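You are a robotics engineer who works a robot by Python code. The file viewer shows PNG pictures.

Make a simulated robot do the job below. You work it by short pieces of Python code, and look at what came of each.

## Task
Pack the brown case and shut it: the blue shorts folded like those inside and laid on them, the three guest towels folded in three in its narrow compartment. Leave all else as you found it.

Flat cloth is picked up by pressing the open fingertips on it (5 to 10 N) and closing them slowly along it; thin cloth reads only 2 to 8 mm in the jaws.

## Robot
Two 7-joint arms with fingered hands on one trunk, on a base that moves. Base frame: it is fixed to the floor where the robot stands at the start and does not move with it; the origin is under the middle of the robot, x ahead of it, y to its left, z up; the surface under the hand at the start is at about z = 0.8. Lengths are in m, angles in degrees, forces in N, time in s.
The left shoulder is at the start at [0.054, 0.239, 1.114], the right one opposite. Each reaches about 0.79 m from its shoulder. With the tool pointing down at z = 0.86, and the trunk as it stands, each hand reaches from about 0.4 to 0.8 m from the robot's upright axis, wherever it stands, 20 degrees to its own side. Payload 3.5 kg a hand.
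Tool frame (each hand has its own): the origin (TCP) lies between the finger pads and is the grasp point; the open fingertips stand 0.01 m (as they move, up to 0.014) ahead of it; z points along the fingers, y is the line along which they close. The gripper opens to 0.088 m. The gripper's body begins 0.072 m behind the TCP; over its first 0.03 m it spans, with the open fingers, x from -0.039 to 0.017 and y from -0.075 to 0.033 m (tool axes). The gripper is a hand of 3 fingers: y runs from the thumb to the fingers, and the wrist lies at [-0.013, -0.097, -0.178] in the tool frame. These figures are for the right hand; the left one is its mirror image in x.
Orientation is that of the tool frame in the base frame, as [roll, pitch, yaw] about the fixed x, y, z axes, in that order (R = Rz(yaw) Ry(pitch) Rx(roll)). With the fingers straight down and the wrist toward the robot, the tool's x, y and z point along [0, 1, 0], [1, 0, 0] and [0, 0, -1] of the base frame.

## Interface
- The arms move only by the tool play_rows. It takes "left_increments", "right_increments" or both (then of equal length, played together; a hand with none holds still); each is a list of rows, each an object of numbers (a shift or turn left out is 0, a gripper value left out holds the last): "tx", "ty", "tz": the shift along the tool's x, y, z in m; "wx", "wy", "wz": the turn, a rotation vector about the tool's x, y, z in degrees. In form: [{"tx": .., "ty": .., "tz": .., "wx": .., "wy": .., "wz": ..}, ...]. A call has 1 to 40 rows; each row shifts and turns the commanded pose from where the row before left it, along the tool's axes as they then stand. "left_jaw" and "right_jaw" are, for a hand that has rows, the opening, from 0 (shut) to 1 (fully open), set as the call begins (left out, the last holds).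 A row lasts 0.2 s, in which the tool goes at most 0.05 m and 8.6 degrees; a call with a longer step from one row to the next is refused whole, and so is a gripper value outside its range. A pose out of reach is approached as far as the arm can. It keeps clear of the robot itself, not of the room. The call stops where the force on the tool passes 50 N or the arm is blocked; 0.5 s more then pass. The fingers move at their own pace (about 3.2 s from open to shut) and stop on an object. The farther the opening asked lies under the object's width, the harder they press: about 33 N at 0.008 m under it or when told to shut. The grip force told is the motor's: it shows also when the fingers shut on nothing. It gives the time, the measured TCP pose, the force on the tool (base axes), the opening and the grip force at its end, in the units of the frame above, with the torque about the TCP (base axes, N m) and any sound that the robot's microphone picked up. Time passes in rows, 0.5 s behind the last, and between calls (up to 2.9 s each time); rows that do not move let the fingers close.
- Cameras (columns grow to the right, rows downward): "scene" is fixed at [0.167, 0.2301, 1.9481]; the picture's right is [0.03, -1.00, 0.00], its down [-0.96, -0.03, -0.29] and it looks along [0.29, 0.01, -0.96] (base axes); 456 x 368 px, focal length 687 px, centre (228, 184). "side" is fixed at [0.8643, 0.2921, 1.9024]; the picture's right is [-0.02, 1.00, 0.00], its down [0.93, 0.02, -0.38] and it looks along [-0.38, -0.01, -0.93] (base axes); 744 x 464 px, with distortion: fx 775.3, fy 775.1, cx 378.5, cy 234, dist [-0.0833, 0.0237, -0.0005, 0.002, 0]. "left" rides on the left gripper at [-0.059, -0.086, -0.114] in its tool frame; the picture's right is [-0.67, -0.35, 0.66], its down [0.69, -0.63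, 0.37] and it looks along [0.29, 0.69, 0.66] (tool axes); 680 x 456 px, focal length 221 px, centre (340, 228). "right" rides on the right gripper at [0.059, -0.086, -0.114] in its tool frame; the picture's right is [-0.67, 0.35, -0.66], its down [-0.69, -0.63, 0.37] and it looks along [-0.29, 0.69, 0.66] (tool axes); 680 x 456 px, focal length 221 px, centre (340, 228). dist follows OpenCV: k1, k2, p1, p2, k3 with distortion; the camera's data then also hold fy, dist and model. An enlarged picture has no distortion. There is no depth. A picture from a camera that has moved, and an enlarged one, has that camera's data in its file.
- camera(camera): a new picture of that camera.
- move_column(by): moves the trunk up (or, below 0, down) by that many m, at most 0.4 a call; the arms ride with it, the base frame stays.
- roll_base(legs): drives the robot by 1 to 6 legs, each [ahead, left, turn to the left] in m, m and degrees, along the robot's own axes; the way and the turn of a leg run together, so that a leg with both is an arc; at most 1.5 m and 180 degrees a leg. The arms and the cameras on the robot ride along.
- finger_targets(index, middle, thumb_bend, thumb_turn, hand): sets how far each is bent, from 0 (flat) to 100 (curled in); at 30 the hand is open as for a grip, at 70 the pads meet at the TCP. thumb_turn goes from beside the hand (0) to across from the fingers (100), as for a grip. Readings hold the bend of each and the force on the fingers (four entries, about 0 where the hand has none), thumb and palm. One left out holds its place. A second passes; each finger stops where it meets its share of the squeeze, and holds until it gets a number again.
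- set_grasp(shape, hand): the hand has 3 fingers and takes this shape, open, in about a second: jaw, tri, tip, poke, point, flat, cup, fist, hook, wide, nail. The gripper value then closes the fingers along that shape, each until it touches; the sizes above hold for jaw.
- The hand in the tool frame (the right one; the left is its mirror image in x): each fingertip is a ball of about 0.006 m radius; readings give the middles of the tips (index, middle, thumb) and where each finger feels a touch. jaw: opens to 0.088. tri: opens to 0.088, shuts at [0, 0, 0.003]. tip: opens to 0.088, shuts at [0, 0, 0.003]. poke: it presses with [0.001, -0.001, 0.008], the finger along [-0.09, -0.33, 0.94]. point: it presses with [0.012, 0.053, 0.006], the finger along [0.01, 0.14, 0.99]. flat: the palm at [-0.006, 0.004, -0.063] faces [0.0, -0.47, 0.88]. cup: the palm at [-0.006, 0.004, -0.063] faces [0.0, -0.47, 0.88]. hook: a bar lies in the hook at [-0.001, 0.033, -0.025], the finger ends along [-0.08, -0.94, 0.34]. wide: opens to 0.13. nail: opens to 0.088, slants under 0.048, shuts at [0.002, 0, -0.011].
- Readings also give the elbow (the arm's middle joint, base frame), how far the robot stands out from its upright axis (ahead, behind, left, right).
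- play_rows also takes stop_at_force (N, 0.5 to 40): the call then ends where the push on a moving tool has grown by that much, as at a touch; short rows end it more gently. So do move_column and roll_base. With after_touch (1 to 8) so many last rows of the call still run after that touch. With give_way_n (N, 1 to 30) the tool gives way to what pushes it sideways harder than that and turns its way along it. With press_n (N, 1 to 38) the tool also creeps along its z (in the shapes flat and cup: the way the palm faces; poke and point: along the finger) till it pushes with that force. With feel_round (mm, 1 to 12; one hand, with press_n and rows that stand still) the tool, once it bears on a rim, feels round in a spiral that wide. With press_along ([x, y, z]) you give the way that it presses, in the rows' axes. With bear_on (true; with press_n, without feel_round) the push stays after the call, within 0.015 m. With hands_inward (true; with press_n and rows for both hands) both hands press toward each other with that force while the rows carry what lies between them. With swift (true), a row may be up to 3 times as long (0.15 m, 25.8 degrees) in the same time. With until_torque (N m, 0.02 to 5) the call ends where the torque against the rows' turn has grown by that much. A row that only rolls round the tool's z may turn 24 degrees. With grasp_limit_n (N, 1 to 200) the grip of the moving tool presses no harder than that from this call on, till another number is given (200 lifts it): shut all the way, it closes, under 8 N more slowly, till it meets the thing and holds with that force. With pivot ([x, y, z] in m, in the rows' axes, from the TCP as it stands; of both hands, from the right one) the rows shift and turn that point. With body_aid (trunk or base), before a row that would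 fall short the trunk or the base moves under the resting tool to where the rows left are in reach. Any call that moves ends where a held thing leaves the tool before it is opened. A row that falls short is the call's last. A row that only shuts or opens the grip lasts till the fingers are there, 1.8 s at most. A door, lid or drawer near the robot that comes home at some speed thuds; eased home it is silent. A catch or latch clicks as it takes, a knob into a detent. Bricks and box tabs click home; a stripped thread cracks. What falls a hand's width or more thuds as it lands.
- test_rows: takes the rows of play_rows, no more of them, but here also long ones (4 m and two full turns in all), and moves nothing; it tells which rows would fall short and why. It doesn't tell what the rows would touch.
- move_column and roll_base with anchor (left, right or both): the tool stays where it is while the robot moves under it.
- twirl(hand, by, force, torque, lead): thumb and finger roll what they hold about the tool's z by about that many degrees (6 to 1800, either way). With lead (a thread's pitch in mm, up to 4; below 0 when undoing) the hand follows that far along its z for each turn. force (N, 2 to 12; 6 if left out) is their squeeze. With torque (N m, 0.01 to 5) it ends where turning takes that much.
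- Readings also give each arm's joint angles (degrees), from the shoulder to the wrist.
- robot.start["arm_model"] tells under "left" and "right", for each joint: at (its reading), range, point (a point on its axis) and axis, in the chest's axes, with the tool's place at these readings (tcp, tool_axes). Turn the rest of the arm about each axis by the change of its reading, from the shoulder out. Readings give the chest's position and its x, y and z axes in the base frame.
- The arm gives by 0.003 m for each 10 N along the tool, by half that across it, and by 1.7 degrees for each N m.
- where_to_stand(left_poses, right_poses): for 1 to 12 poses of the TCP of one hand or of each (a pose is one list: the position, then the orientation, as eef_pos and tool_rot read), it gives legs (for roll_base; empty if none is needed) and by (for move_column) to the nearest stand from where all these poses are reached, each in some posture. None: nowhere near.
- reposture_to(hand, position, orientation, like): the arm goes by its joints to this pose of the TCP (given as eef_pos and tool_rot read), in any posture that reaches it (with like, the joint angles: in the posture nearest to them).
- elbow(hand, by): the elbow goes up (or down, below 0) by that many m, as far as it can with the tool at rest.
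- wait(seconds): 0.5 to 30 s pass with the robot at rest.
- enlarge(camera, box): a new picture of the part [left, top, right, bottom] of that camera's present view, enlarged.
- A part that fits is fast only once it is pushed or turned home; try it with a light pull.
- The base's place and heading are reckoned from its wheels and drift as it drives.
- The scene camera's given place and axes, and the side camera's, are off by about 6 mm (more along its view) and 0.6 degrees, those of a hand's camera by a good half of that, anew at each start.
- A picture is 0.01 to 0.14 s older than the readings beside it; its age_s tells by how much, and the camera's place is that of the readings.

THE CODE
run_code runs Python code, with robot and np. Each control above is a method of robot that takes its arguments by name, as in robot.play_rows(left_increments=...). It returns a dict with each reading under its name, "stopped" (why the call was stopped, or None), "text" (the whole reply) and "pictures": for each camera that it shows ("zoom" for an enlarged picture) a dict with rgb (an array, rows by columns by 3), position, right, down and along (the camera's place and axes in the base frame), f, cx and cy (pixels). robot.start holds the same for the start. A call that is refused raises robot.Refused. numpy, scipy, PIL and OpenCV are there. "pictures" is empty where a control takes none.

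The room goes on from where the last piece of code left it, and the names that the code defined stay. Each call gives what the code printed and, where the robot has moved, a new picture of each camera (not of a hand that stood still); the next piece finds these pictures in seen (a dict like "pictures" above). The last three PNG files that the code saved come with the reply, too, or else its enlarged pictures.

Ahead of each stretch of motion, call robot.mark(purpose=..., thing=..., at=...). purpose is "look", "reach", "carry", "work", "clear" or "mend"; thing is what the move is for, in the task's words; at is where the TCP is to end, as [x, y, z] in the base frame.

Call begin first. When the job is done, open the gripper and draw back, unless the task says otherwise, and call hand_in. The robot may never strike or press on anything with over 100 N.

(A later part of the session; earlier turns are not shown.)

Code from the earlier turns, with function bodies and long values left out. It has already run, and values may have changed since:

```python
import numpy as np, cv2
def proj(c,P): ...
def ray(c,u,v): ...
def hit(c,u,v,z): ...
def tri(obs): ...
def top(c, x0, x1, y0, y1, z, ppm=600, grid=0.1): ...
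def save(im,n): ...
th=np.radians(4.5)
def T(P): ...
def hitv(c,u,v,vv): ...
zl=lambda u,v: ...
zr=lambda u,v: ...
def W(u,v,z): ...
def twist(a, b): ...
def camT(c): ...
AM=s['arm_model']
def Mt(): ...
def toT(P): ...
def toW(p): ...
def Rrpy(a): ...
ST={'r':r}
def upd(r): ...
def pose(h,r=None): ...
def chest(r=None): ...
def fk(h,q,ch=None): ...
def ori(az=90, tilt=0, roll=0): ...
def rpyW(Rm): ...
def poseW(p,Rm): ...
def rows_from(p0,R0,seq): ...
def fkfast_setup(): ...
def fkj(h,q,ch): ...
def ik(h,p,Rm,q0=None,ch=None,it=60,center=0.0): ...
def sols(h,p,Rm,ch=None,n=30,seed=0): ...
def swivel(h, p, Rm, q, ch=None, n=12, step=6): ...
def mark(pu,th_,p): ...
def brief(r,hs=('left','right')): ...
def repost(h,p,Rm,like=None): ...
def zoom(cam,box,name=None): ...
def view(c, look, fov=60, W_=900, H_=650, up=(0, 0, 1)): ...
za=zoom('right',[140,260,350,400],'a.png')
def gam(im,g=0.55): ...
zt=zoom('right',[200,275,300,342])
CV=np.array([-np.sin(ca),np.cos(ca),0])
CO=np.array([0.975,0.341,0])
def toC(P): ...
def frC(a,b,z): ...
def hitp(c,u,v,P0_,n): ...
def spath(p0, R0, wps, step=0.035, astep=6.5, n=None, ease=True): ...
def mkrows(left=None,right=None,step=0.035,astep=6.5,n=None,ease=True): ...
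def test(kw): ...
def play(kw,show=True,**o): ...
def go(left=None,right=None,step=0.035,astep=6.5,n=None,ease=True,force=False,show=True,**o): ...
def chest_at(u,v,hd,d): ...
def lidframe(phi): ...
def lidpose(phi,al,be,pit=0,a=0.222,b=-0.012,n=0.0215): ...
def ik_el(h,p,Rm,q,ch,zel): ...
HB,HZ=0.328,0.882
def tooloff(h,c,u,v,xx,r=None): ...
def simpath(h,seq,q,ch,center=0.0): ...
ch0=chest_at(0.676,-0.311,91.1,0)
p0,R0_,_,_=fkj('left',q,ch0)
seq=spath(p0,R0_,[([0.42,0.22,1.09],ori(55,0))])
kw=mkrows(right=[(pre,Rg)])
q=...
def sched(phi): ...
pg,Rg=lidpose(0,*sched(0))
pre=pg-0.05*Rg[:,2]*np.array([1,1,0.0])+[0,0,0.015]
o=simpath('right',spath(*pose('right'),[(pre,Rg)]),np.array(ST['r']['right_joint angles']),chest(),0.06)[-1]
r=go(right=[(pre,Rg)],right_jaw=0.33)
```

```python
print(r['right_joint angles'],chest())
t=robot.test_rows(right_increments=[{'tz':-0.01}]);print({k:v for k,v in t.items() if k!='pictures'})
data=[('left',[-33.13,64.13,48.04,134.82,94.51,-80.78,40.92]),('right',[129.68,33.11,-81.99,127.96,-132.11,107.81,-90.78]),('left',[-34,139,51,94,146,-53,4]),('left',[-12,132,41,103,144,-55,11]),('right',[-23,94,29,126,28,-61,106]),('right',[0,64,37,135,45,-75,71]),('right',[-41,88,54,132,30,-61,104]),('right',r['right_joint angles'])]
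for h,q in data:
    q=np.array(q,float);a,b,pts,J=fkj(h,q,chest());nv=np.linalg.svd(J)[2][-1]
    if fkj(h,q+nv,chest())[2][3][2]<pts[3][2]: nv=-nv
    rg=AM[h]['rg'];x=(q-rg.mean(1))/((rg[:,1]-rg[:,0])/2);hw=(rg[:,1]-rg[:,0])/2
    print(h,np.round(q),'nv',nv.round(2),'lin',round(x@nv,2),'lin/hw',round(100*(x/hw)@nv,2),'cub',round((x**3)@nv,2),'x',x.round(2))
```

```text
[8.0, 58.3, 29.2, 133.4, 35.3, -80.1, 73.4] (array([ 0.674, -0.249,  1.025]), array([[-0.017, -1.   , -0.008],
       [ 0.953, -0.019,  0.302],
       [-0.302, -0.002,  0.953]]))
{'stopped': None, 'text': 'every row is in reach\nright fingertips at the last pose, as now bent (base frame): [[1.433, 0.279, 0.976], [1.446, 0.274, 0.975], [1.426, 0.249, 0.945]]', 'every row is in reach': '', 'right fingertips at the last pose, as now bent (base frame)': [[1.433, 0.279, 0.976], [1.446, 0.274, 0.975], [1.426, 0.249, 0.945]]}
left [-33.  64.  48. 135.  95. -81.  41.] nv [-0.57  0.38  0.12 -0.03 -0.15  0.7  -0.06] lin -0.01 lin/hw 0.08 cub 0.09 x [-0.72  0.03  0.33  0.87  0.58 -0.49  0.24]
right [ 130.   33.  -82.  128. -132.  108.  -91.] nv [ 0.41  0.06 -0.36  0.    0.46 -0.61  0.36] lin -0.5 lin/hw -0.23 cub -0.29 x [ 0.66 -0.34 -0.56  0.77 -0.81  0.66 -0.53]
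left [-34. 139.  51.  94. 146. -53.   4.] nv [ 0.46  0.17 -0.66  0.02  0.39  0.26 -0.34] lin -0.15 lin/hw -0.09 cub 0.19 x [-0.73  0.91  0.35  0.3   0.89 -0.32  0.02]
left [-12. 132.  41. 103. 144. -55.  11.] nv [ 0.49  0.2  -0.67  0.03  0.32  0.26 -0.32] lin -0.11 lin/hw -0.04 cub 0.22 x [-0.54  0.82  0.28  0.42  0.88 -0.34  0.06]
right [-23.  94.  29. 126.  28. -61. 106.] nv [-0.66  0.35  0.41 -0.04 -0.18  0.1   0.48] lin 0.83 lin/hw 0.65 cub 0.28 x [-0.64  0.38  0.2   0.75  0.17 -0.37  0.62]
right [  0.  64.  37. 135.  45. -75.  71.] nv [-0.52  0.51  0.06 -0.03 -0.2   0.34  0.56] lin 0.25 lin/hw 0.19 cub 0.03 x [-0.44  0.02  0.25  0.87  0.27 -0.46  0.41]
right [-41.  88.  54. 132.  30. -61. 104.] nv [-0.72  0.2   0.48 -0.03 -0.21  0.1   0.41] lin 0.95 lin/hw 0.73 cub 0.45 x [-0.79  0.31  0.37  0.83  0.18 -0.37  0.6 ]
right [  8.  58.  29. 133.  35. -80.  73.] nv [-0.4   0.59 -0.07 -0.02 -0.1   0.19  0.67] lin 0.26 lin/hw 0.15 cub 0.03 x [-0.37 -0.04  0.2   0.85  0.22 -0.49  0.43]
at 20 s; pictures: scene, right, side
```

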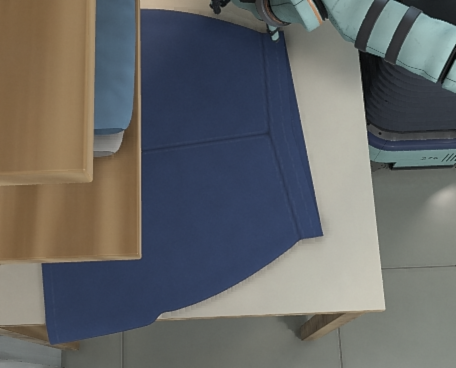

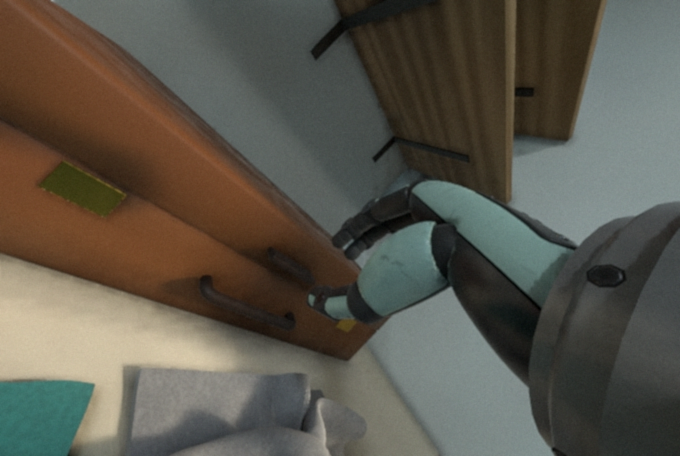

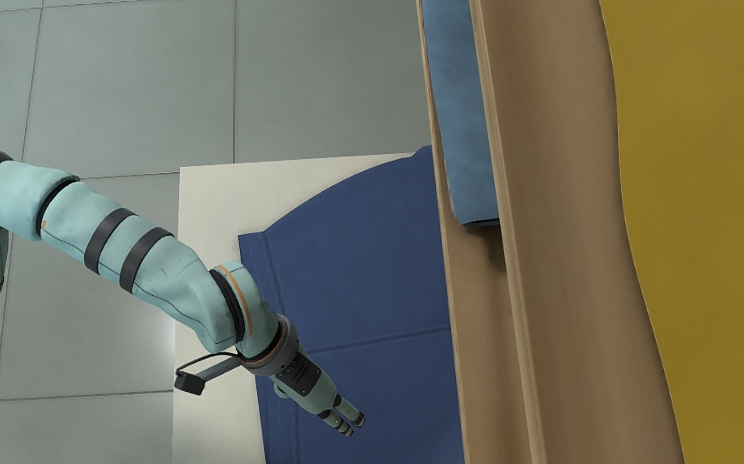

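```python
def ikc(h,p,Rm,q,ch,pw=1,n=25,rate=15):
    q,e,ea,pts=ik(h,p,Rm,q,ch,it=30)
    rg=AM[h]['rg'];mid=rg.mean(1);hw=(rg[:,1]-rg[:,0])/2
    for i in range(n):
        if e>0.002 or ea>0.5:break
        J=fkj(h,q,ch)[3];nv=np.linalg.svd(J)[2][-1];x=(q-mid)/hw
        g=(x**pw)@nv; st=np.clip(-g*(70 if pw==1 else 60),-rate,rate)
        if abs(st)<0.7:break
        q2,e2,ea2,pts2=ik(h,p,Rm,q+nv*st,ch,it=8)
        if e2>0.002 or ea2>0.5:break
        q,e,ea,pts=q2,e2,ea2,pts2
    return q,e,ea,pts
def chest_at(u,v,hd,d):
    pt=np.radians(max(10.5-89*d,0));h=np.radians(hd);f=np.array([np.cos(h),np.sin(h),0]);l=np.array([-np.sin(h),np.cos(h),0]);k=np.array([0,0,1.])
    X=f*np.cos(pt)-k*np.sin(pt);Z=f*np.sin(pt)+k*np.cos(pt)
    return np.array([u,v,0.81+d])-0.03*f+0.31*Z+0.002*l,np.stack([X,l,Z],1)
qn=np.array(ST['r']['right_joint angles'])
for pw in(1,3):print(pw,ikc('right',*pose('right'),qn,chest(),pw)[3][3])
for stand in [(0.676,-0.311,91,0.0),(0.676,-0.311,91,0.06),(0.755,-0.23,105,0.0),(0.755,-0.23,105,0.06)]:
    ch=chest_at(*stand);print(stand)
    for abp in [(33,38,17),(20,30,27),(0,20,38),(-20,-10,33),(-30,-25,22),(-35,-35,15),(-35,-10,28)]:
        p,Rm=lidpose(0,*abp);q,e,ea,pts=ikc('right',p,Rm,qn,ch);q3,_,_,pts3=ikc('right',p,Rm,q,ch,3)
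        print('  ',abp,np.round(q),round(e,3),'elb',pts[3],pts3[3][2].round(3),'wr',pts[5],'cam',(p+Rm@[0.059,-0.086,-0.114])[2].round(3))
```

```text
1 [ 1.12  -0.151  0.797]
3 [ 1.157 -0.176  0.835]
(0.676, -0.311, 91, 0.0)
   (33, 38, 17) [ 31.  16.  21.  86. -49. -48.  87.] 0.0 elb [ 0.987 -0.096  0.849] 0.849 wr [1.051 0.174 0.923] cam 0.913
   (20, 30, 27) [ 35.   5.  41.  90. -26. -21.  25.] 0.0 elb [ 0.935 -0.087  0.845] 0.845 wr [1.079 0.15  0.92 ] cam 0.898
   (0, 20, 38) [ 20.  34.  17.  90.   5. -23.  24.] 0.0 elb [ 1.081 -0.15   0.87 ] 0.87 wr [1.136 0.124 0.934] cam 0.891
   (-20, -10, 33) [ 26.  72. -24.  64.   6.  35.  39.] 0.0 elb [ 1.186 -0.14   1.014] 1.014 wr [1.261 0.126 0.935] cam 0.893
   (-30, -25, 22) [ 44.  64. -32.  32. -22.  77.  34.] 0.0 elb [ 1.153 -0.073  1.01 ] 1.01 wr [1.312 0.15  0.926] cam 0.881
   (-35, -35, 15) [ 51.  63. -40.  21. -30.  94.  27.] 0.018 elb [ 1.139 -0.048  1.021] 1.02 wr [1.321 0.158 0.938] cam 0.879
   (-35, -10, 28) [ 30.  71. -26.  57.  -6.  48.  30.] 0.0 elb [ 1.182 -0.126  1.017] 1.017 wr [1.278 0.133 0.938] cam 0.881
(0.676, -0.311, 91, 0.06)
   (33, 38, 17) [ 29.  25.   3.  66. -54. -55. 117.] 0.0 elb [ 1.025 -0.111  0.939] 0.931 wr [1.051 0.174 0.923] cam 0.913
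   (20, 30, 27) [ 24.  27.   5.  70. -59. -38. 103.] 0.0 elb [ 1.041 -0.134  0.934] 0.926 wr [1.079 0.15  0.921] cam 0.898
   (0, 20, 38) [22. 26. 18. 72.  0. -7. 11.] 0.0 elb [ 1.046 -0.148  0.929] 0.929 wr [1.136 0.124 0.934] cam 0.891
   (-20, -10, 33) [ 34.  57. -30.  39.  -7.  49.  35.] 0.0 elb [ 1.141 -0.113  1.042] 1.042 wr [1.26  0.126 0.935] cam 0.893
   (-30, -25, 22) [ 49.  51. -42.   9. -24.  87.  24.] 0.025 elb [ 1.101 -0.052  1.06 ] 1.06 wr [1.289 0.132 0.944] cam 0.881
   (-35, -35, 15) [ 46.  56. -41.  19. -28.  89.  24.] 0.051 elb [ 1.123 -0.069  1.068] 1.067 wr [1.295 0.136 0.965] cam 0.879
   (-35, -10, 28) [ 41.  54. -32.  24. -21.  67.  22.] 0.0 elb [ 1.122 -0.082  1.049] 1.049 wr [1.278 0.133 0.938] cam 0.881
(0.755, -0.23, 105, 0.0)
   (33, 38, 17) [ 25. -15.  54. 121. -40. -29.  44.] 0.0 elb [ 0.886 -0.039  0.824] 0.812 wr [1.051 0.174 0.923] cam 0.913
   (20, 30, 27) [ 11.  -5.  44. 122. -19. -31.  30.] 0.0 elb [ 0.957 -0.084  0.806] 0.82 wr [1.079 0.15  0.921] cam 0.898
   (0, 20, 38) [ -8.  20.  34. 122.   4. -32.  26.] 0.0 elb [ 1.104 -0.145  0.84 ] 0.841 wr [1.136 0.124 0.934] cam 0.891
   (-20, -10, 33) [-31.  60.  25. 102.  14.  21.  30.] 0.0 elb [ 1.253 -0.153  1.005] 0.98 wr [1.26  0.126 0.935] cam 0.893
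   (-30, -25, 22) [-26.  67.  19.  86.  -3.  51.  30.] 0.0 elb [ 1.262 -0.115  1.023] 0.957 wr [1.312 0.15  0.926] cam 0.881
   (-35, -35, 15) [-21.  72.  12.  76.  -9.  68.  26.] 0.0 elb [ 1.263 -0.085  1.033] 0.977 wr [1.338 0.171 0.926] cam 0.879
   (-35, -10, 28) [-31.  63.  24.  97.   2.  31.  25.] 0.0 elb [ 1.258 -0.142  1.017] 0.963 wr [1.278 0.133 0.938] cam 0.881
(0.755, -0.23, 105, 0.06)
   (33, 38, 17) [  2.   8.  23. 105. -57. -54. 100.] 0.0 elb [ 1.022 -0.108  0.878] 0.879 wr [1.051 0.174 0.923] cam 0.913
   (20, 30, 27) [ 16. -13.  55. 108. -16. -10.   6.] 0.0 elb [ 0.91  -0.079  0.885] 0.877 wr [1.079 0.15  0.921] cam 0.898
   (0, 20, 38) [ -7.  13.  31. 109.  -3. -18.  17.] 0.0 elb [ 1.069 -0.151  0.888] 0.895 wr [1.136 0.124 0.934] cam 0.891
   (-20, -10, 33) [-22.  57.  11.  90.  12.  26.  23.] 0.0 elb [ 1.244 -0.145  1.031] 1.03 wr [1.261 0.126 0.935] cam 0.893
   (-30, -25, 22) [-15.  67.  -1.  73.  -1.  57.  21.] 0.0 elb [ 1.254 -0.099  1.057] 1.057 wr [1.312 0.15  0.926] cam 0.881
   (-35, -35, 15) [ -6.  70. -11.  61.  -9.  74.  17.] 0.0 elb [ 1.251 -0.065  1.065] 1.065 wr [1.338 0.171 0.926] cam 0.879
   (-35, -10, 28) [-21.  62.   8.  85.   3.  36.  15.] 0.0 elb [ 1.252 -0.132  1.046] 1.025 wr [1.278 0.133 0.938] cam 0.881
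at 20 s; pictures: none, as the robot has not moved
```

```python
def sched(phi):
    return (np.interp(phi,[0,20,50,70,80],[-28,-22,-15,-18,-22]),np.interp(phi,[0,20,50,70,80],[-18,-5,35,62,72]),np.interp(phi,[0,20,40],[24,5,0]))
DD=0.035
def lp(phi,db=0,dn=0):
    al,be,pit=sched(phi);yr=np.cos(np.radians(al))*np.sin(np.radians(pit))
    return lidpose(phi,al,be,pit,a=0.229,b=min(-0.008-DD*yr/2,-0.012)+db,n=0.0195+dn)
def simeq(h,seq,q,chs,pw=1,n=2):
    out=[]
    for i,(p,Rm) in enumerate(seq):
        ch=chs[i] if isinstance(chs,list) else chs
        q,e,ea,pts=ikc(h,p,Rm,q,ch,pw,n=n);out.append((q,e,ea,pts))
    return out
def show(o,k=3):
    for x in o[::-k][::-1]: print('   ',np.round(x[0]),round(x[1],3),round(x[2],1),'elb',x[3][3],'wr',x[3][5])
pg,Rg=lp(0);pre=pg-0.05*Rg[:,2]*np.array([1,1,0.0])+[0,0,0.012]
p0,R0_=pose('right')
for pw in (1,3):
    ds=np.linspace(-0.08,0.02,6)
    o=simeq('right',[(p0+[0,0,d+0.08],R0_) for d in ds],qn,[chest_at(0.676,-0.311,91,d) for d in ds],pw);print('col');show(o)
    o=simeq('right',spath(p0+[0,0,0.1],R0_,[(pre,Rg)]),o[-1][0],chest_at(0.676,-0.311,91,0.02),pw);print('pre');show(o)
    chs=[chest_at(0.676+0.079*t,-0.311+0.081*t,91.1+15*t,0.02) for t in np.linspace(0,1,6)]
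    o=simeq('right',[(pre,Rg)]*6,o[-1][0],chs,pw);print('roll');show(o)
    o=simeq('right',[lp(f) for f in range(0,81,4)],o[-1][0],chs[-1],pw);print('lid');show(o,2)
```

```text
col
    [ 19.  40.  29. 131.  34. -83.  53.] 0.0 0.0 elb [ 1.111 -0.156  0.84 ] wr [1.072 0.033 1.053]
    [ 18.  38.  24. 125.  29. -80.  51.] 0.0 0.0 elb [ 1.101 -0.165  0.907] wr [1.072 0.033 1.113]
pre
    [ 11.  43.  24. 121.  30. -62.  46.] 0.0 0.0 elb [ 1.126 -0.201  0.919] wr [1.102 0.032 1.086]
    [ -0.  58.  16. 105.  35. -18.  29.] 0.0 0.0 elb [ 1.176 -0.244  0.978] wr [1.175 0.04  1.027]
    [  9.  74. -10.  77.  13.  32.  33.] 0.0 0.0 elb [ 1.201 -0.204  1.041] wr [1.26  0.067 0.967]
    [ 26.  69. -24.  50.  -9.  63.  31.] 0.0 0.0 elb [ 1.18  -0.144  1.026] wr [1.311 0.094 0.933]
roll
    [-4. 73. -3. 71.  2. 54. 26.] 0.0 0.0 elb [ 1.225 -0.159  1.038] wr [1.311 0.094 0.933]
    [-36.  59.  25.  92.  -2.  47.  26.] 0.0 0.0 elb [ 1.253 -0.169  1.033] wr [1.311 0.094 0.933]
lid
    [-27.  62.  18.  87.   0.  45.  25.] 0.0 0.0 elb [ 1.253 -0.13   1.02 ] wr [1.299 0.135 0.921]
    [-30.  60.  26.  96.   5.  33.  28.] 0.0 0.0 elb [ 1.254 -0.144  1.025] wr [1.283 0.134 0.961]
    [-30.  60.  32. 102.  10.  20.  31.] 0.0 0.0 elb [ 1.254 -0.145  1.026] wr [1.266 0.141 1.001]
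    [-27.  61.  37. 108.  21.   2.  29.] 0.0 0.0 elb [ 1.255 -0.133  1.027] wr [1.24  0.153 1.047]
    [-15.  59.  40. 112.  37. -25.  19.] 0.0 0.0 elb [ 1.243 -0.093  1.001] wr [1.206 0.175 1.097]
    [  3.  57.  37. 111.  37. -50.  17.] 0.0 0.0 elb [ 1.219 -0.024  0.981] wr [1.173 0.209 1.143]
    [ 21.  60.  29. 105.  34. -67.  18.] 0.0 0.0 elb [1.198 0.044 1.001] wr [1.142 0.255 1.188]
    [ 36.  62.  18.  94.  29. -74.  13.] 0.0 0.0 elb [1.174 0.096 1.033] wr [1.118 0.306 1.221]
    [ 51.  61.   8.  80.  21. -73.   3.] 0.0 0.0 elb [1.141 0.139 1.064] wr [1.101 0.361 1.242]
    [ 65.  58.  -0.  61.  12. -65.  -8.] 0.0 0.0 elb [1.103 0.171 1.099] wr [1.09  0.414 1.253]
    [ 83.  55.  -8.  33.   3. -48. -21.] 0.0 0.0 elb [1.057 0.195 1.158] wr [1.09  0.461 1.26 ]
col
    [ 12.  52.  25. 130.  33. -80.  66.] 0.0 0.0 elb [ 1.154 -0.182  0.88 ] wr [1.072 0.033 1.053]
    [ 15.  46.  20. 125.  29. -78.  60.] 0.0 0.0 elb [ 1.132 -0.181  0.931] wr [1.072 0.033 1.113]
pre
    [  9.  47.  22. 121.  29. -61.  50.] 0.0 0.0 elb [ 1.139 -0.207  0.931] wr [1.102 0.032 1.086]
    [ -0.  59.  16. 105.  34. -18.  30.] 0.0 0.0 elb [ 1.176 -0.244  0.978] wr [1.175 0.04  1.027]
    [ 10.  78. -17.  77.  25.  34.  24.] 0.0 0.0 elb [ 1.205 -0.2    1.058] wr [1.26  0.067 0.967]
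    [ 29.  72. -35.  50.   1.  64.  26.] 0.0 0.0 elb [ 1.184 -0.14   1.04 ] wr [1.311 0.094 0.933]
roll
    [ -2.  81. -18.  71.  20.  59.  14.] 0.0 0.0 elb [ 1.232 -0.145  1.072] wr [1.311 0.094 0.933]
    [-43.  73.  15.  91.  26.  55.   3.] 0.0 0.0 elb [ 1.272 -0.14   1.095] wr [1.311 0.094 0.933]
lid
    [-31.  73.   8.  87.  24.  51.   7.] 0.0 0.0 elb [ 1.268 -0.109  1.068] wr [1.299 0.135 0.921]
    [-33.  66.  23.  95.  22.  36.  15.] 0.0 0.0 elb [ 1.264 -0.137  1.054] wr [1.283 0.134 0.961]
    [-31.  62.  31. 102.  18.  21.  24.] 0.0 0.0 elb [ 1.257 -0.145  1.035] wr [1.266 0.141 1.001]
    [-27.  61.  37. 108.  21.   2.  29.] 0.0 0.0 elb [ 1.255 -0.133  1.027] wr [1.24  0.153 1.047]
    [-18.  62.  39. 112.  30. -23.  28.] 0.0 0.0 elb [ 1.251 -0.097  1.016] wr [1.206 0.175 1.097]
    [ -2.  64.  35. 111.  33. -46.  28.] 0.0 0.0 elb [ 1.238 -0.037  1.01 ] wr [1.173 0.209 1.143]
    [ 13.  71.  24. 105.  33. -63.  32.] 0.0 0.0 elb [1.23  0.021 1.046] wr [1.142 0.255 1.188]
    [ 31.  78.   6.  94.  34. -70.  30.] 0.0 0.0 elb [1.214 0.069 1.09 ] wr [1.118 0.306 1.221]
    [ 52.  75. -10.  80.  30. -72.  20.] 0.0 0.0 elb [1.179 0.116 1.113] wr [1.101 0.361 1.242]
    [ 68.  69. -22.  61.  23. -65.   6.] 0.0 0.0 elb [1.134 0.156 1.134] wr [1.09  0.414 1.253]
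    [ 85.  61. -32.  33.  17. -48. -11.] 0.0 0.0 elb [1.072 0.188 1.173] wr [1.09  0.461 1.26 ]
at 20 s; pictures: none, as the robot has not moved
```

```python
mark('mend','brown case',pose('right')[0]+[0,0,0.1])
r=upd(robot.elbow(hand='right',by=0.12))
r=upd(robot.move_column(by=0.10));brief(r);print(chest(),r['trunk travel left (down, up)'])
assert not r['stopped'] and toT(r['right_elbow'])[2]>0.895
mark('reach','brown case',pre)
r=go(right=[(pre,Rg)],right_jaw=0.26)
print(r['right_fingertips'])
```

```text
t 23.0 stopped: None | base [ 0.676 -0.311] 91.1
  left [0.42  0.221 1.109] z [-0. -0. -1.] y [ 0.57  0.82 -0.  ] F [-0.9  1.5 -0.4] gap 0.0878 grip 0.1 q [-35. 142.  47.  91. 151. -51.  -0.] elb [ 0.251 -0.121  1.322]
  right [1.145 0.217 1.052] z [ 0.28  0.64 -0.71] y [0.32 0.64 0.7 ] F [-1.2  0.9  3.3] gap 0.0281 grip 0.2 q [ 14.  48.  20. 125.  29. -78.  62.] elb [ 1.141 -0.186  0.939]
  > stops so far: 1
(array([ 0.677, -0.293,  1.136]), array([[-0.019, -1.   , -0.003],
       [ 0.988, -0.019,  0.156],
       [-0.156,  0.   ,  0.988]])) [-0.214, 0.241]
t 25.8 stopped: None | base [ 0.676 -0.311] 91.1
  right [1.216 0.271 0.917] z [-0.23  0.83 -0.51] y [-0.45  0.38  0.81] F [0.1 1.1 1.3] gap 0.021 grip 0.2 q [ 25.  71. -28.  52.  -2.  62.  28.] elb [ 1.187 -0.15   1.036]
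  > right joints allow a turn about the tool's z of: [240.0, -40.0]
  > stops so far: 1
[[0.0049, 0.017, 0.004], [-0.0088, 0.0168, 0.004], [0.0001, -0.0184, 0.0017]]
at 26 s; pictures: scene, right, left, side
```

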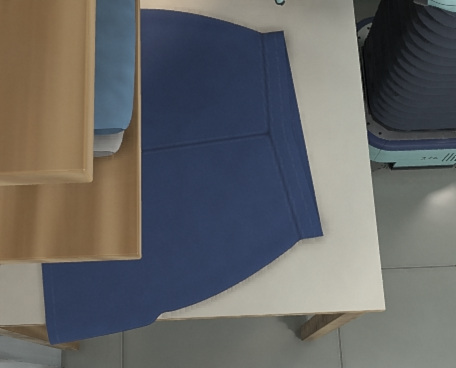

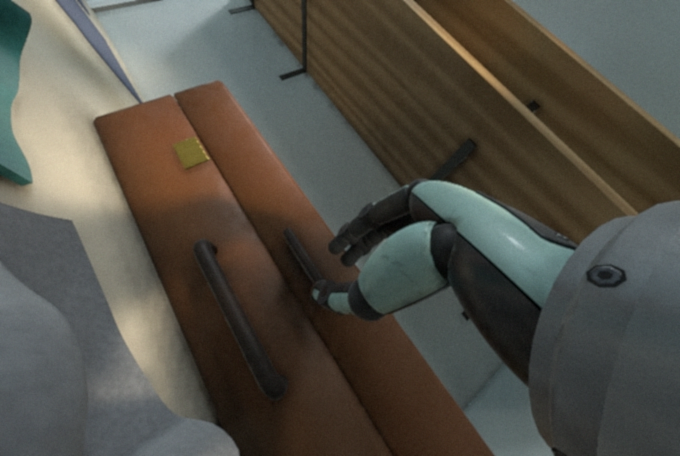

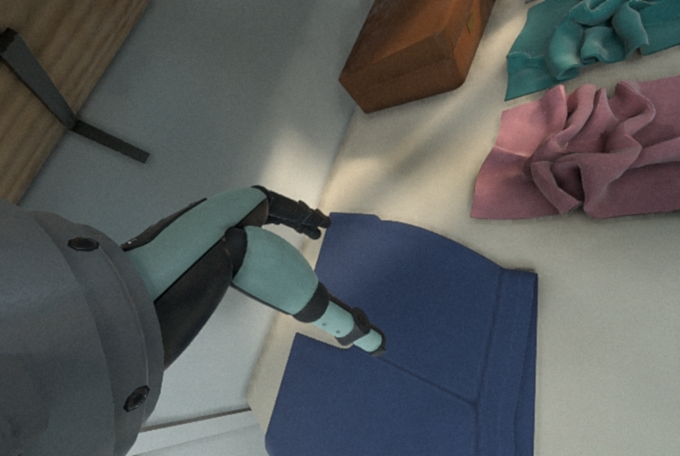

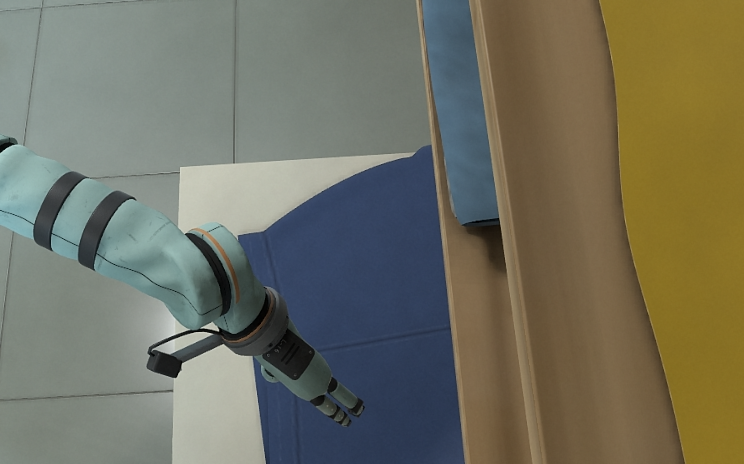

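```python
def base(r=None):
    r=r or ST['r'];x,y,h=r['robot x, y, heading'];p=toT([x,y,0]);return (p[0],p[1],h-np.degrees(th))
def roll(*goals,**o):
    legs=[];a=base()
    for g in goals: legs.append(twist(a,g));a=g
    r=upd(robot.roll_base(legs=legs,**o));brief(r);return r
def overlay(c,polys,col=(0,255,0),im=None):
    im=(c['rgb'] if im is None else im).copy()
    for pl_ in polys:
        uv,Z=proj(c,np.array(pl_,float))
        if (Z>0).all():
            if len(uv)==1: cv2.circle(im,tuple(np.round(uv[0]).astype(int)),3,col,1)
            else: cv2.polylines(im,[np.round((uv-.5)*16).astype(np.int32)],False,col,1,cv2.LINE_AA,4)
    return im
def lidpts(phi,pts):
    o,M=lidframe(phi);return [o+M@np.array([a,b-HB,n]) for a,b,n in pts]
def tabpolys(phi):
    return [lidpts(phi,[(0.194,0,0.025),(0.194,-0.023,0.025),(0.264,-0.023,0.025),(0.264,0,0.025),(0.194,0,0.025)]),lidpts(phi,[(0.194,0,0.014),(0.194,-0.023,0.014),(0.264,-0.023,0.014),(0.264,0,0.014)]),lidpts(phi,[(-0.044,HB,0),(-0.044,0,0),(0.502,0,0),(0.502,HB,0),(-0.044,HB,0)])]
z4=zoom('right',[180,190,400,338]);save(overlay(z4,tabpolys(0),im=gam(z4['rgb'])),'a.png')
mark('reach','brown case',pre)
r=roll((0.755,-0.23,106),anchor='right')
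z5=zoom('right',[180,190,400,338]);save(overlay(z5,tabpolys(0),im=gam(z5['rgb'])),'b.png')
```

```text
t 29.1 stopped: None | base [ 0.756 -0.231] 106.0
  left [0.373 0.219 1.111] z [-0. -0. -1.] y [ 0.35  0.94 -0.  ] F [-0.5  3.   0.1] gap 0.0878 grip 0.1 q [-35. 142.  47.  91. 151. -51.  -0.] elb [ 0.296 -0.154  1.322]
  right [1.217 0.27  0.917] z [-0.23  0.83 -0.52] y [-0.45  0.38  0.81] F [-0.5  1.2  0.9] gap 0.021 grip 0.0 q [-43.  70.  18.  93.  22.  53.   6.] elb [ 1.271 -0.151  1.088]
  > stops so far: 1
at 29 s; pictures: scene, left, side, a.png, b.png
```

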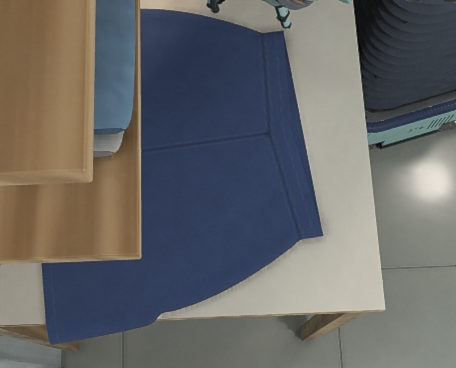

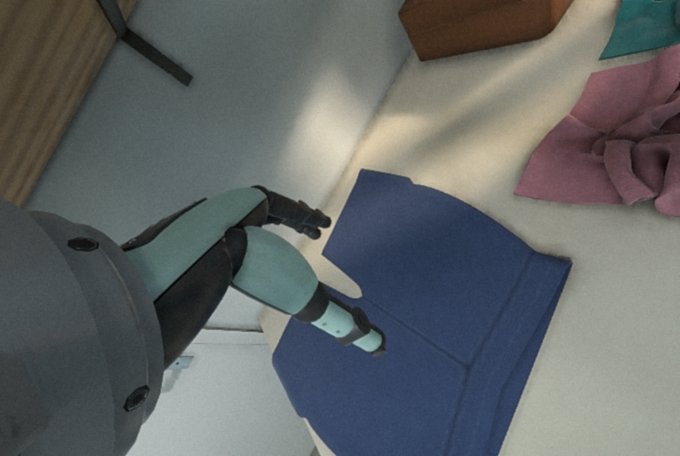

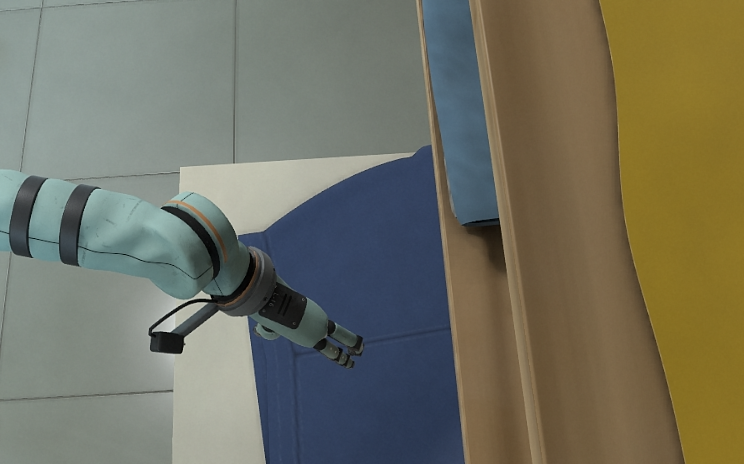

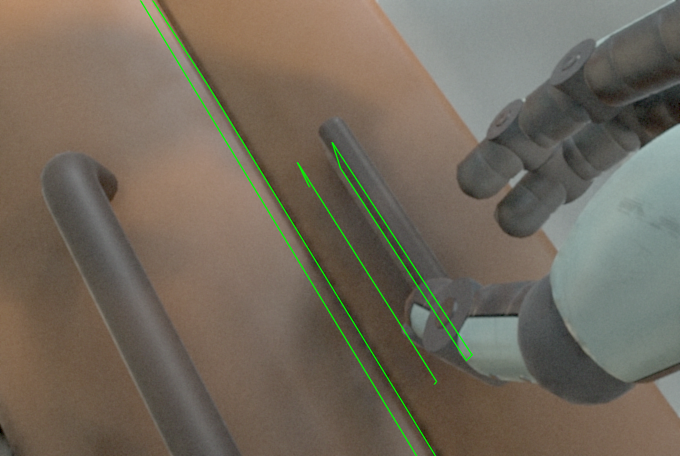

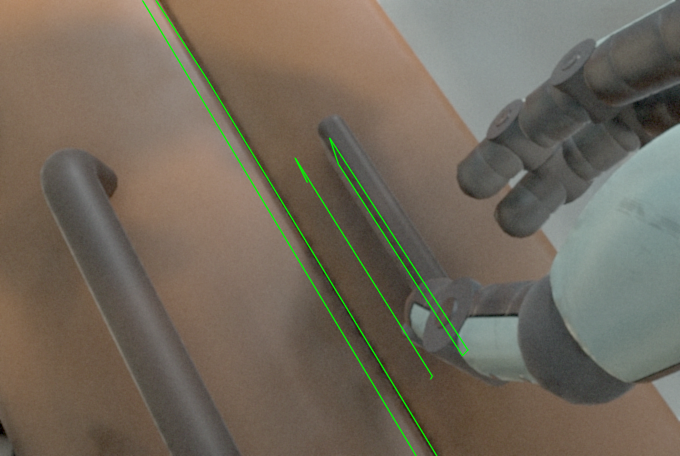

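```python
for n,obs in [('tab front-left',[(zt,190,200),(z4,330,126)]),('handle foot',[(za,100,190),(z4,104,184)]),('handle bend',[(za,88,243),(z4,66,178)])]:
    p,e=tri(obs);print(n,toC(p),e)
zp=zoom('right',[140,70,260,190],'a.png')
print(z4['position'],z5['position'])
for b in (-0.03,-0.026,-0.023,-0.018): print(b,[toC(hitp(z5,*px,CO+b*CV,CV)) for px in [(341,117),(318,133),(444,275),(412,290)]])
print('seam',[toC(hitp(z5,*px,CO,CV)) for px in [(160,5),(300,235),(432,450)]])
R5=camT(robot.camera(camera='right')['pictures']['right'])
print('bottom',[toC(hit(R5,*px,0.8)) for px in [(94,122),(150,260),(218,420)]])
```

```text
tab front-left [ 0.191 -0.028  0.908] [0. 0.]
handle foot [ 0.163 -0.008  0.847] [0. 0.]
handle bend [ 0.167 -0.027  0.844] [0. 0.]
[1.231 0.12  0.889] [1.232 0.119 0.889]
-0.03 [array([ 0.193, -0.03 ,  0.912]), array([ 0.194, -0.03 ,  0.904]), array([ 0.245, -0.03 ,  0.912]), array([ 0.244, -0.03 ,  0.903])]
-0.026 [array([ 0.191, -0.026,  0.913]), array([ 0.192, -0.026,  0.905]), array([ 0.245, -0.026,  0.912]), array([ 0.243, -0.026,  0.903])]
-0.023 [array([ 0.19 , -0.023,  0.913]), array([ 0.191, -0.023,  0.905]), array([ 0.245, -0.023,  0.913]), array([ 0.243, -0.023,  0.903])]
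-0.018 [array([ 0.188, -0.018,  0.914]), array([ 0.189, -0.018,  0.905]), array([ 0.244, -0.018,  0.913]), array([ 0.242, -0.018,  0.904])]
seam [array([ 0.112, -0.   ,  0.886]), array([ 0.207, -0.   ,  0.886]), array([ 0.279, -0.   ,  0.886])]
bottom [array([-0.046, -0.   ,  0.8  ]), array([ 0.145, -0.006,  0.8  ]), array([ 0.282, -0.007,  0.8  ])]
at 29 s; pictures: a.png
```

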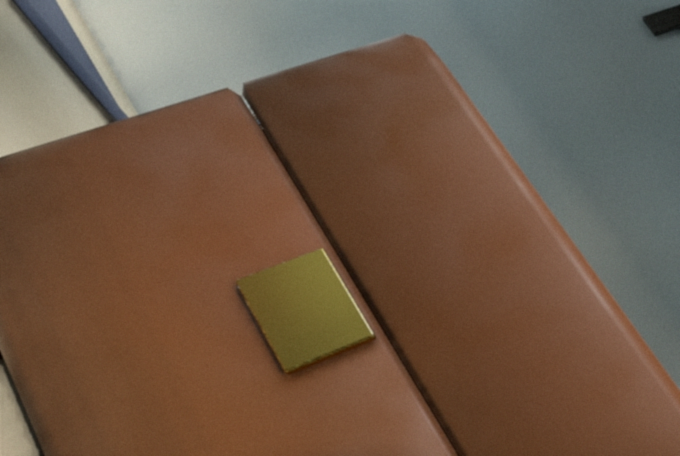

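```python
def tipsT(h,r=None):
    r=r or ST['r'];p,Rm=pose(h,r);return [p+Rm@np.array(t) for t in r[h+'_fingertips']]
print([proj(z5,t)[0] for t in tipsT('right')],[z5['f']*0.006/proj(z5,t)[1] for t in tipsT('right')])
CO=CO-0.007*CV;HB,HZ=0.335,0.886
def tabpolys(phi):
    return [lidpts(phi,[(0.191,0,n),(0.191,-0.022,n),(0.26,-0.022,n),(0.26,0,n),(0.191,0,n)]) for n in (0.018,0.026)]+[lidpts(phi,[(-0.046,HB,0),(-0.046,0,0),(0.498,0,0),(0.498,HB,0),(-0.046,HB,0)])]
def lp(phi,db=0,dn=0):
    al,be,pit=sched(phi);yr=np.cos(np.radians(al))*np.sin(np.radians(pit))
    return lidpose(phi,al,be,pit,a=0.226,b=min(-0.008-DD*yr/2,-0.012)+db,n=0.0225+dn)
pg,Rg=lp(0)
print([toC(pg+Rg@np.array(t)) for t in ST['r']['right_fingertips']])
im=overlay(z5,tabpolys(0)+[[t] for t in tipsT('right')],im=gam(z5['rgb']));save(im,'a.png')
```

```text
[array([470.827, 177.776]), array([508.268, 214.991]), array([429.656, 309.1  ])] [np.float64(24.871337697726208), np.float64(24.315686364352665), np.float64(29.27603239045166)]
[array([ 0.213, -0.01 ,  0.92 ]), array([ 0.224, -0.004,  0.924]), array([ 0.234, -0.022,  0.894])]
at 29 s; pictures: a.png
```

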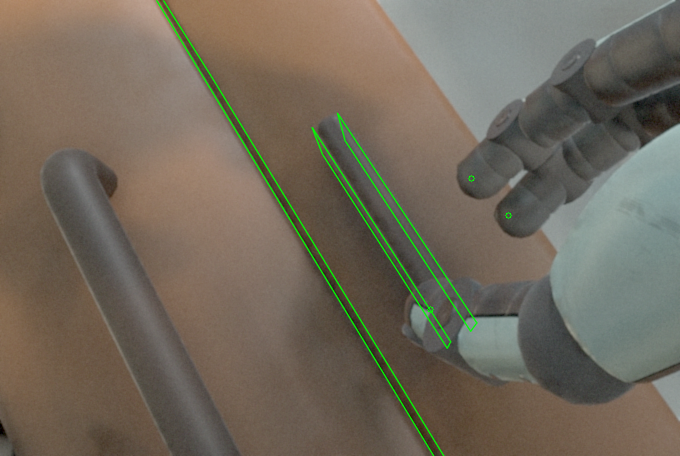

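```python
def sched(phi):
    return (np.interp(phi,[0,20,50,70,80],[-28,-22,-15,-18,-22]),np.interp(phi,[0,8,20,50,70,80],[-14,-8,0,35,62,72]),np.interp(phi,[0,8,16,30],[22,9,2,0]))
def lp(phi,db=0,dn=0):
    al,be,pit=sched(phi);Rl=lidframe(phi)[1].T@lidpose(phi,al,be,pit)[1]
    inner=max((Rl@(np.array(t)-[-0.001,0,0.003]))[1] for t in [[0.0049,0.017,0.004],[-0.0088,0.0168,0.004],[0.0001,-0.0184,0.0017]])
    return lidpose(phi,al,be,pit,a=0.226,b=min(-0.0068-inner,-0.0115)+db,n=0.0235+dn)
for f in (0,4,8,16,40,70,80):
    p,Rm=lp(f);o,M=lidframe(f);print(f,[(M.T@(p+Rm@np.array(t)-o)+[0,HB,0]).round(4) for t in ST['r']['right_fingertips']],(p+Rm@[-0.013,-0.097,-0.178])[2].round(3),(p+Rm@[0.059,-0.086,-0.114])[2].round(3))
pg,Rg=lp(0)
mark('reach','brown case',pg)
r=go(right=[(pg-0.018*CV+[0,0,0.0005],Rg),(pg,Rg)],step=0.008,stop_at_force=8)
print(r['right_finger forces'])
z6=zoom('right',[230,200,400,314]);save(overlay(z6,tabpolys(0),im=gam(z6['rgb'])),'a.png')
```

```text
0 [array([ 0.213, -0.012,  0.035]), array([ 0.225, -0.007,  0.039]), array([ 0.234, -0.024,  0.009])] 0.919 0.874
4 [array([ 0.213, -0.011,  0.036]), array([ 0.225, -0.007,  0.041]), array([ 0.234, -0.02 ,  0.008])] 0.93 0.888
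8 [array([ 0.213, -0.01 ,  0.036]), array([ 0.226, -0.007,  0.041]), array([ 0.233, -0.016,  0.007])] 0.941 0.902
16 [array([ 0.214, -0.01 ,  0.037]), array([ 0.227, -0.009,  0.042]), array([ 0.232, -0.013,  0.006])] 0.983 0.945
40 [array([ 0.216, -0.008,  0.038]), array([ 0.228, -0.014,  0.042]), array([ 0.23 , -0.012,  0.005])] 1.152 1.094
70 [array([ 0.219, -0.007,  0.039]), array([ 0.225, -0.019,  0.041]), array([ 0.23 , -0.012,  0.005])] 1.263 1.181
80 [array([ 0.219, -0.007,  0.039]), array([ 0.223, -0.02 ,  0.04 ]), array([ 0.231, -0.012,  0.006])] 1.272 1.19
t 31.3 stopped: None | base [ 0.756 -0.231] 106.0
  right [1.198 0.303 0.911] z [-0.18  0.87 -0.47] y [-0.45  0.35  0.82] F [-0.7  0.6  1.4] gap 0.021 grip 0.1 q [-33.  67.  14.  93.  24.  46.   2.] elb [ 1.264 -0.138  1.051]
  > right joints allow a turn about the tool's z of: [280.0, -200.0]
  > stops so far: 1
[0.0, 0.5, 0.0, 0.0, 0.0, 0.0]
at 31 s; pictures: scene, right, side, a.png
```

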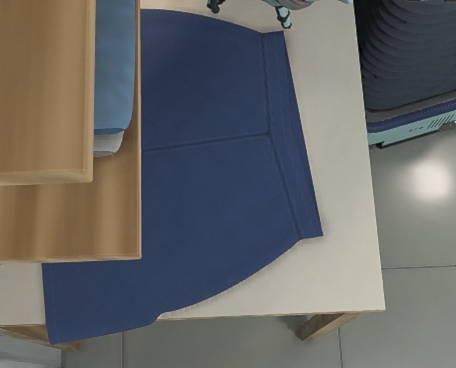

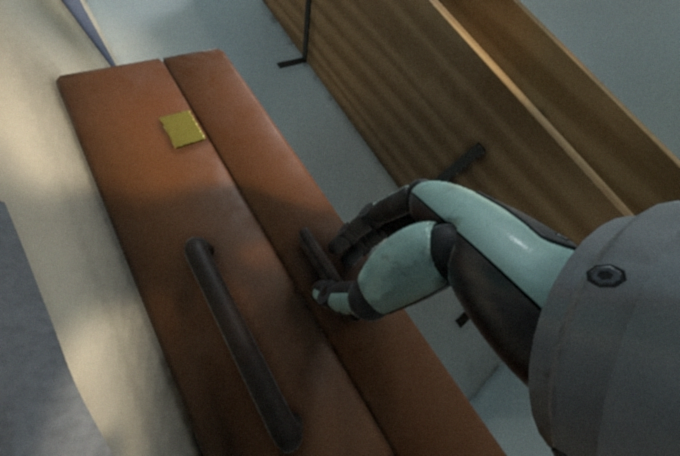

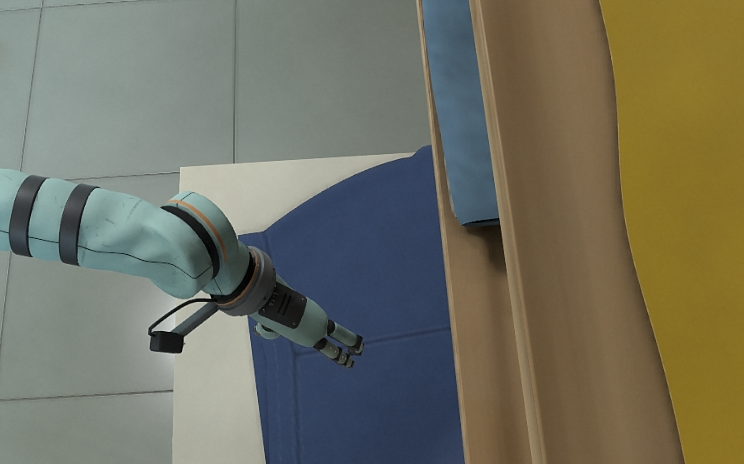

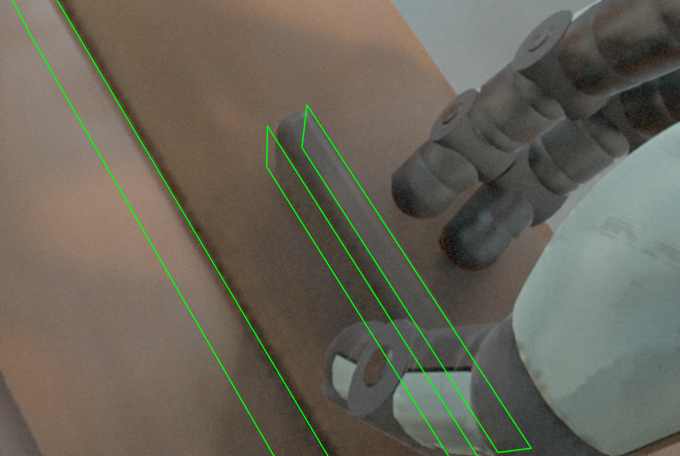

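```python
def sched(phi):
    return (np.interp(phi,[0,20,50,70,80],[-28,-22,-15,-18,-22]),np.interp(phi,[0,1,8,20,50,70,80],[-14,-8,-5,0,35,62,70]),np.interp(phi,[0,0.5,2,8,16,30],[22,16,12,7,2,0]))
def playseq(left=None,right=None,force=False,show=True,**o):
    kw={}
    if left is not None: kw['left_increments']=rows_from(*pose('left'),left)
    if right is not None: kw['right_increments']=rows_from(*pose('right'),right)
    t=robot.test_rows(**kw)['text']
    if 'would fall short' in t and not force: raise RuntimeError(t)
    return play(kw,show,**o)
seq=[lp(f) for f in [0.25,0.5,1.2,2.5,4.5,7,10,13,16,19,22,25,28,31,34,37,39,40]]
mark('work','brown case',seq[-1][0])
r=playseq(right=seq);print(r['right_finger forces'])
z7=zoom('right',[230,200,400,314]);save(overlay(z7,tabpolys(39.3),im=gam(z7['rgb'])),'a.png')
```

```text
t 35.4 stopped: None | base [ 0.756 -0.231] 106.0
  right [1.203 0.406 1.126] z [ 0.42  0.76 -0.5 ] y [-0.27  0.63  0.73] F [-1.  -0.7 -2.4] gap 0.0223 grip 0.0 q [  8.  54.  38. 114.  38. -56.  14.] elb [ 1.206 -0.01   0.967]
  > right joints allow a turn about the tool's z of: [220.0, -310.0]
  > stops so far: 1
[0.2, 0.1, 0.0, 0.0, 2.9, 0.0]
at 35 s; pictures: scene, right, side, a.png
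```

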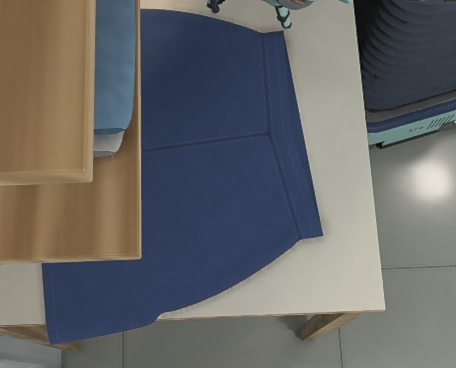

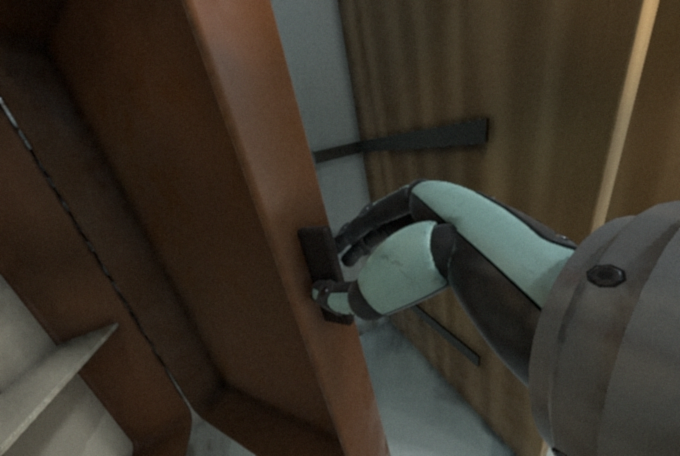

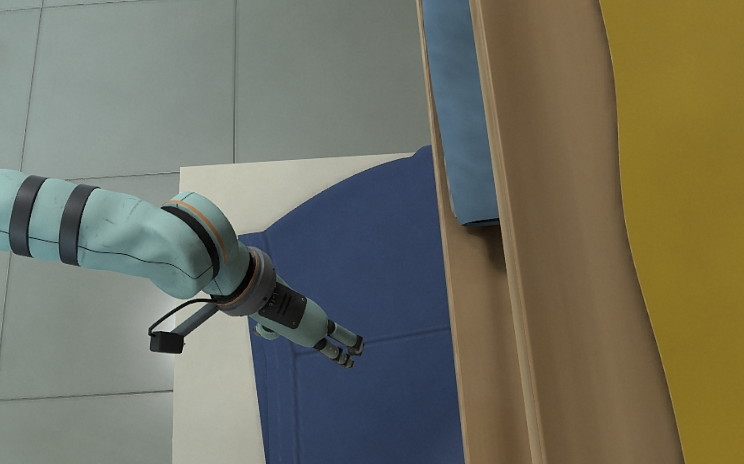

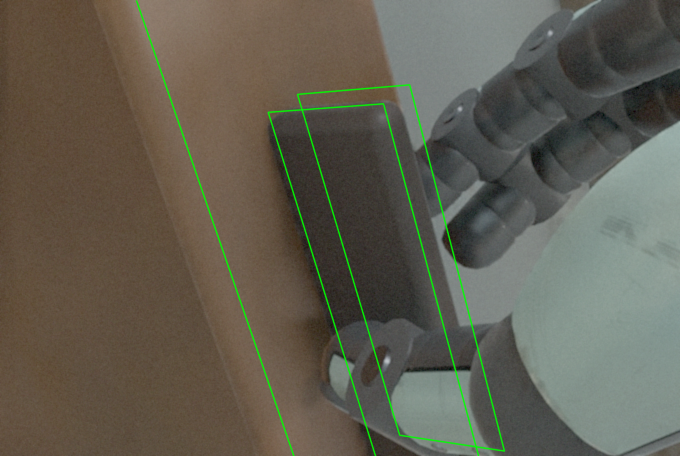

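```python
def sched(phi):
    return (np.interp(phi,[0,20,50,70,80],[-28,-22,-15,-18,-22]),np.interp(phi,[0,1,8,20,50,70,80],[-14,-8,-5,0,35,62,70]),np.interp(phi,[0,0.5,2,8,16,30,50,80],[22,16,12,7,2,0,0,-7]))
for end in (80,82,84):
    seq=[lp(f) for f in np.arange(42,end+.1,2)]
    print(end,(seq[-1][0]+seq[-1][1]@[-0.013,-0.097,-0.178]));test({'right_increments':rows_from(*pose('right'),seq)})
seq=[lp(f) for f in [41.5,44,47,50,53,56,59,62,65,68,71,73.5,75,76]]
mark('work','brown case',seq[-1][0])
r=playseq(right=seq);print(r['right_finger forces'])
z8=zoom('right',[230,200,400,314]);save(overlay(z8,tabpolys(75.3),im=gam(z8['rgb'])),'a.png')
```

```text
80 [1.089 0.46  1.257]
TEST 20 rows: every row is in reach
82 [1.09  0.473 1.264]
TEST 21 rows: every row is in reach
84 [1.091 0.486 1.27 ]
TEST 22 rows: right hand would fall short: row 22 (row 22: the arm is stretched; short by 0.012 m and 2.0 degrees; no clear posture reaches the last pose from here; it does with the base 0.1 m ahead and 0.0 to the left; with body_aid the robot looks for a place from which the rows are in reach)
t 39.1 stopped: None | base [ 0.756 -0.231] 106.0
  right [1.209 0.596 1.228] z [ 0.88  0.39 -0.26] y [-0.3   0.9   0.32] F [ 0.6 -2.  -0.8] gap 0.0221 grip 0.1 q [ 73.  62. -15.  52.  11. -57.  -2.] elb [1.103 0.175 1.132]
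  > right joints allow a turn about the tool's z of: [60.0, -40.0]
  > stops so far: 1
[0.0, 0.1, 0.1, 0.1, 0.9, 0.0]
at 39 s; pictures: scene, right, side, a.png
```

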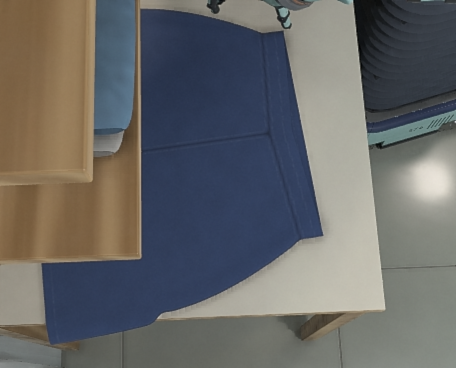

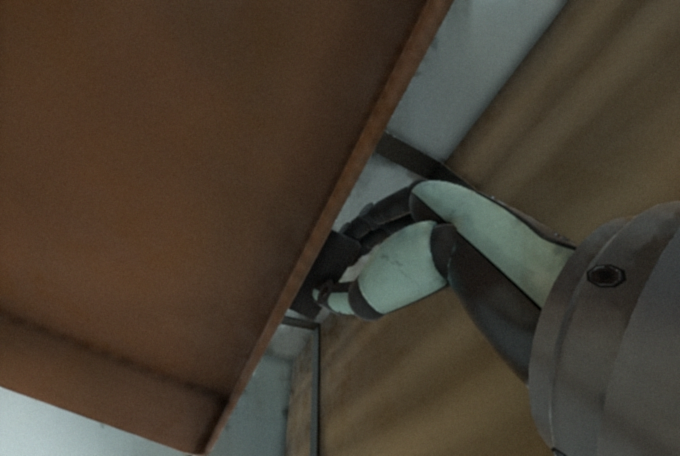

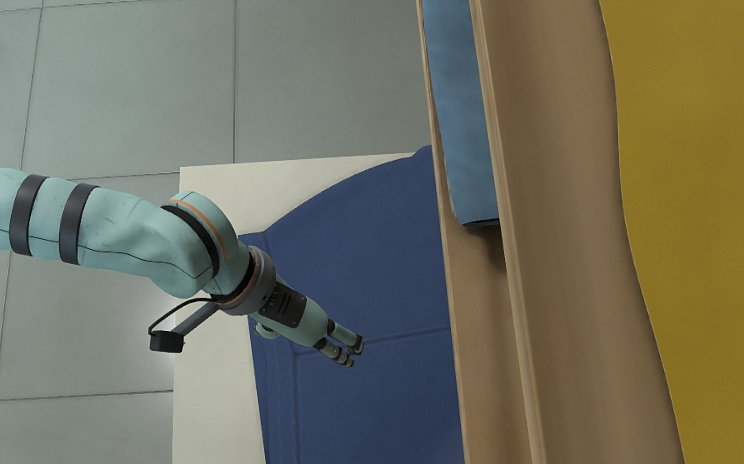

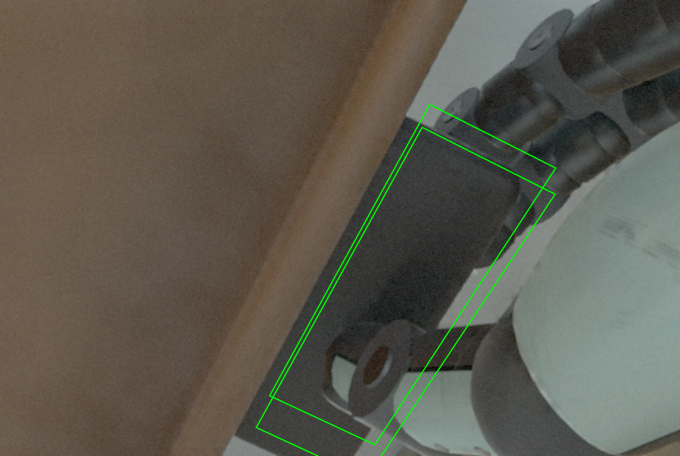

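```python
seq=[lp(f,db=d) for f,d in [(77.5,0.002),(79.5,0.004),(81,0.004),(82,0.004)]]
mark('work','brown case',seq[-1][0])
r=playseq(right=seq);print(r['right_finger forces'])
z8=zoom('right',[230,200,400,314]);save(overlay(z8,tabpolys(81.3),im=gam(z8['rgb'])),'a.png')
```

```text
t 41.1 stopped: None | base [ 0.756 -0.231] 106.0
  right [1.213 0.632 1.229] z [ 0.89  0.38 -0.24] y [-0.33  0.91  0.24] F [-0.1  1.1  0. ] gap 0.0218 grip 0.0 q [ 90.  56. -24.  23.   5. -40. -12.] elb [1.05  0.195 1.185]
  > right joints allow a turn about the tool's z of: [30.0, 0.0]
  > stops so far: 1
[0.1, 0.0, 0.0, 0.0, 0.2, 0.0]
at 41 s; pictures: scene, right, side, a.png
```

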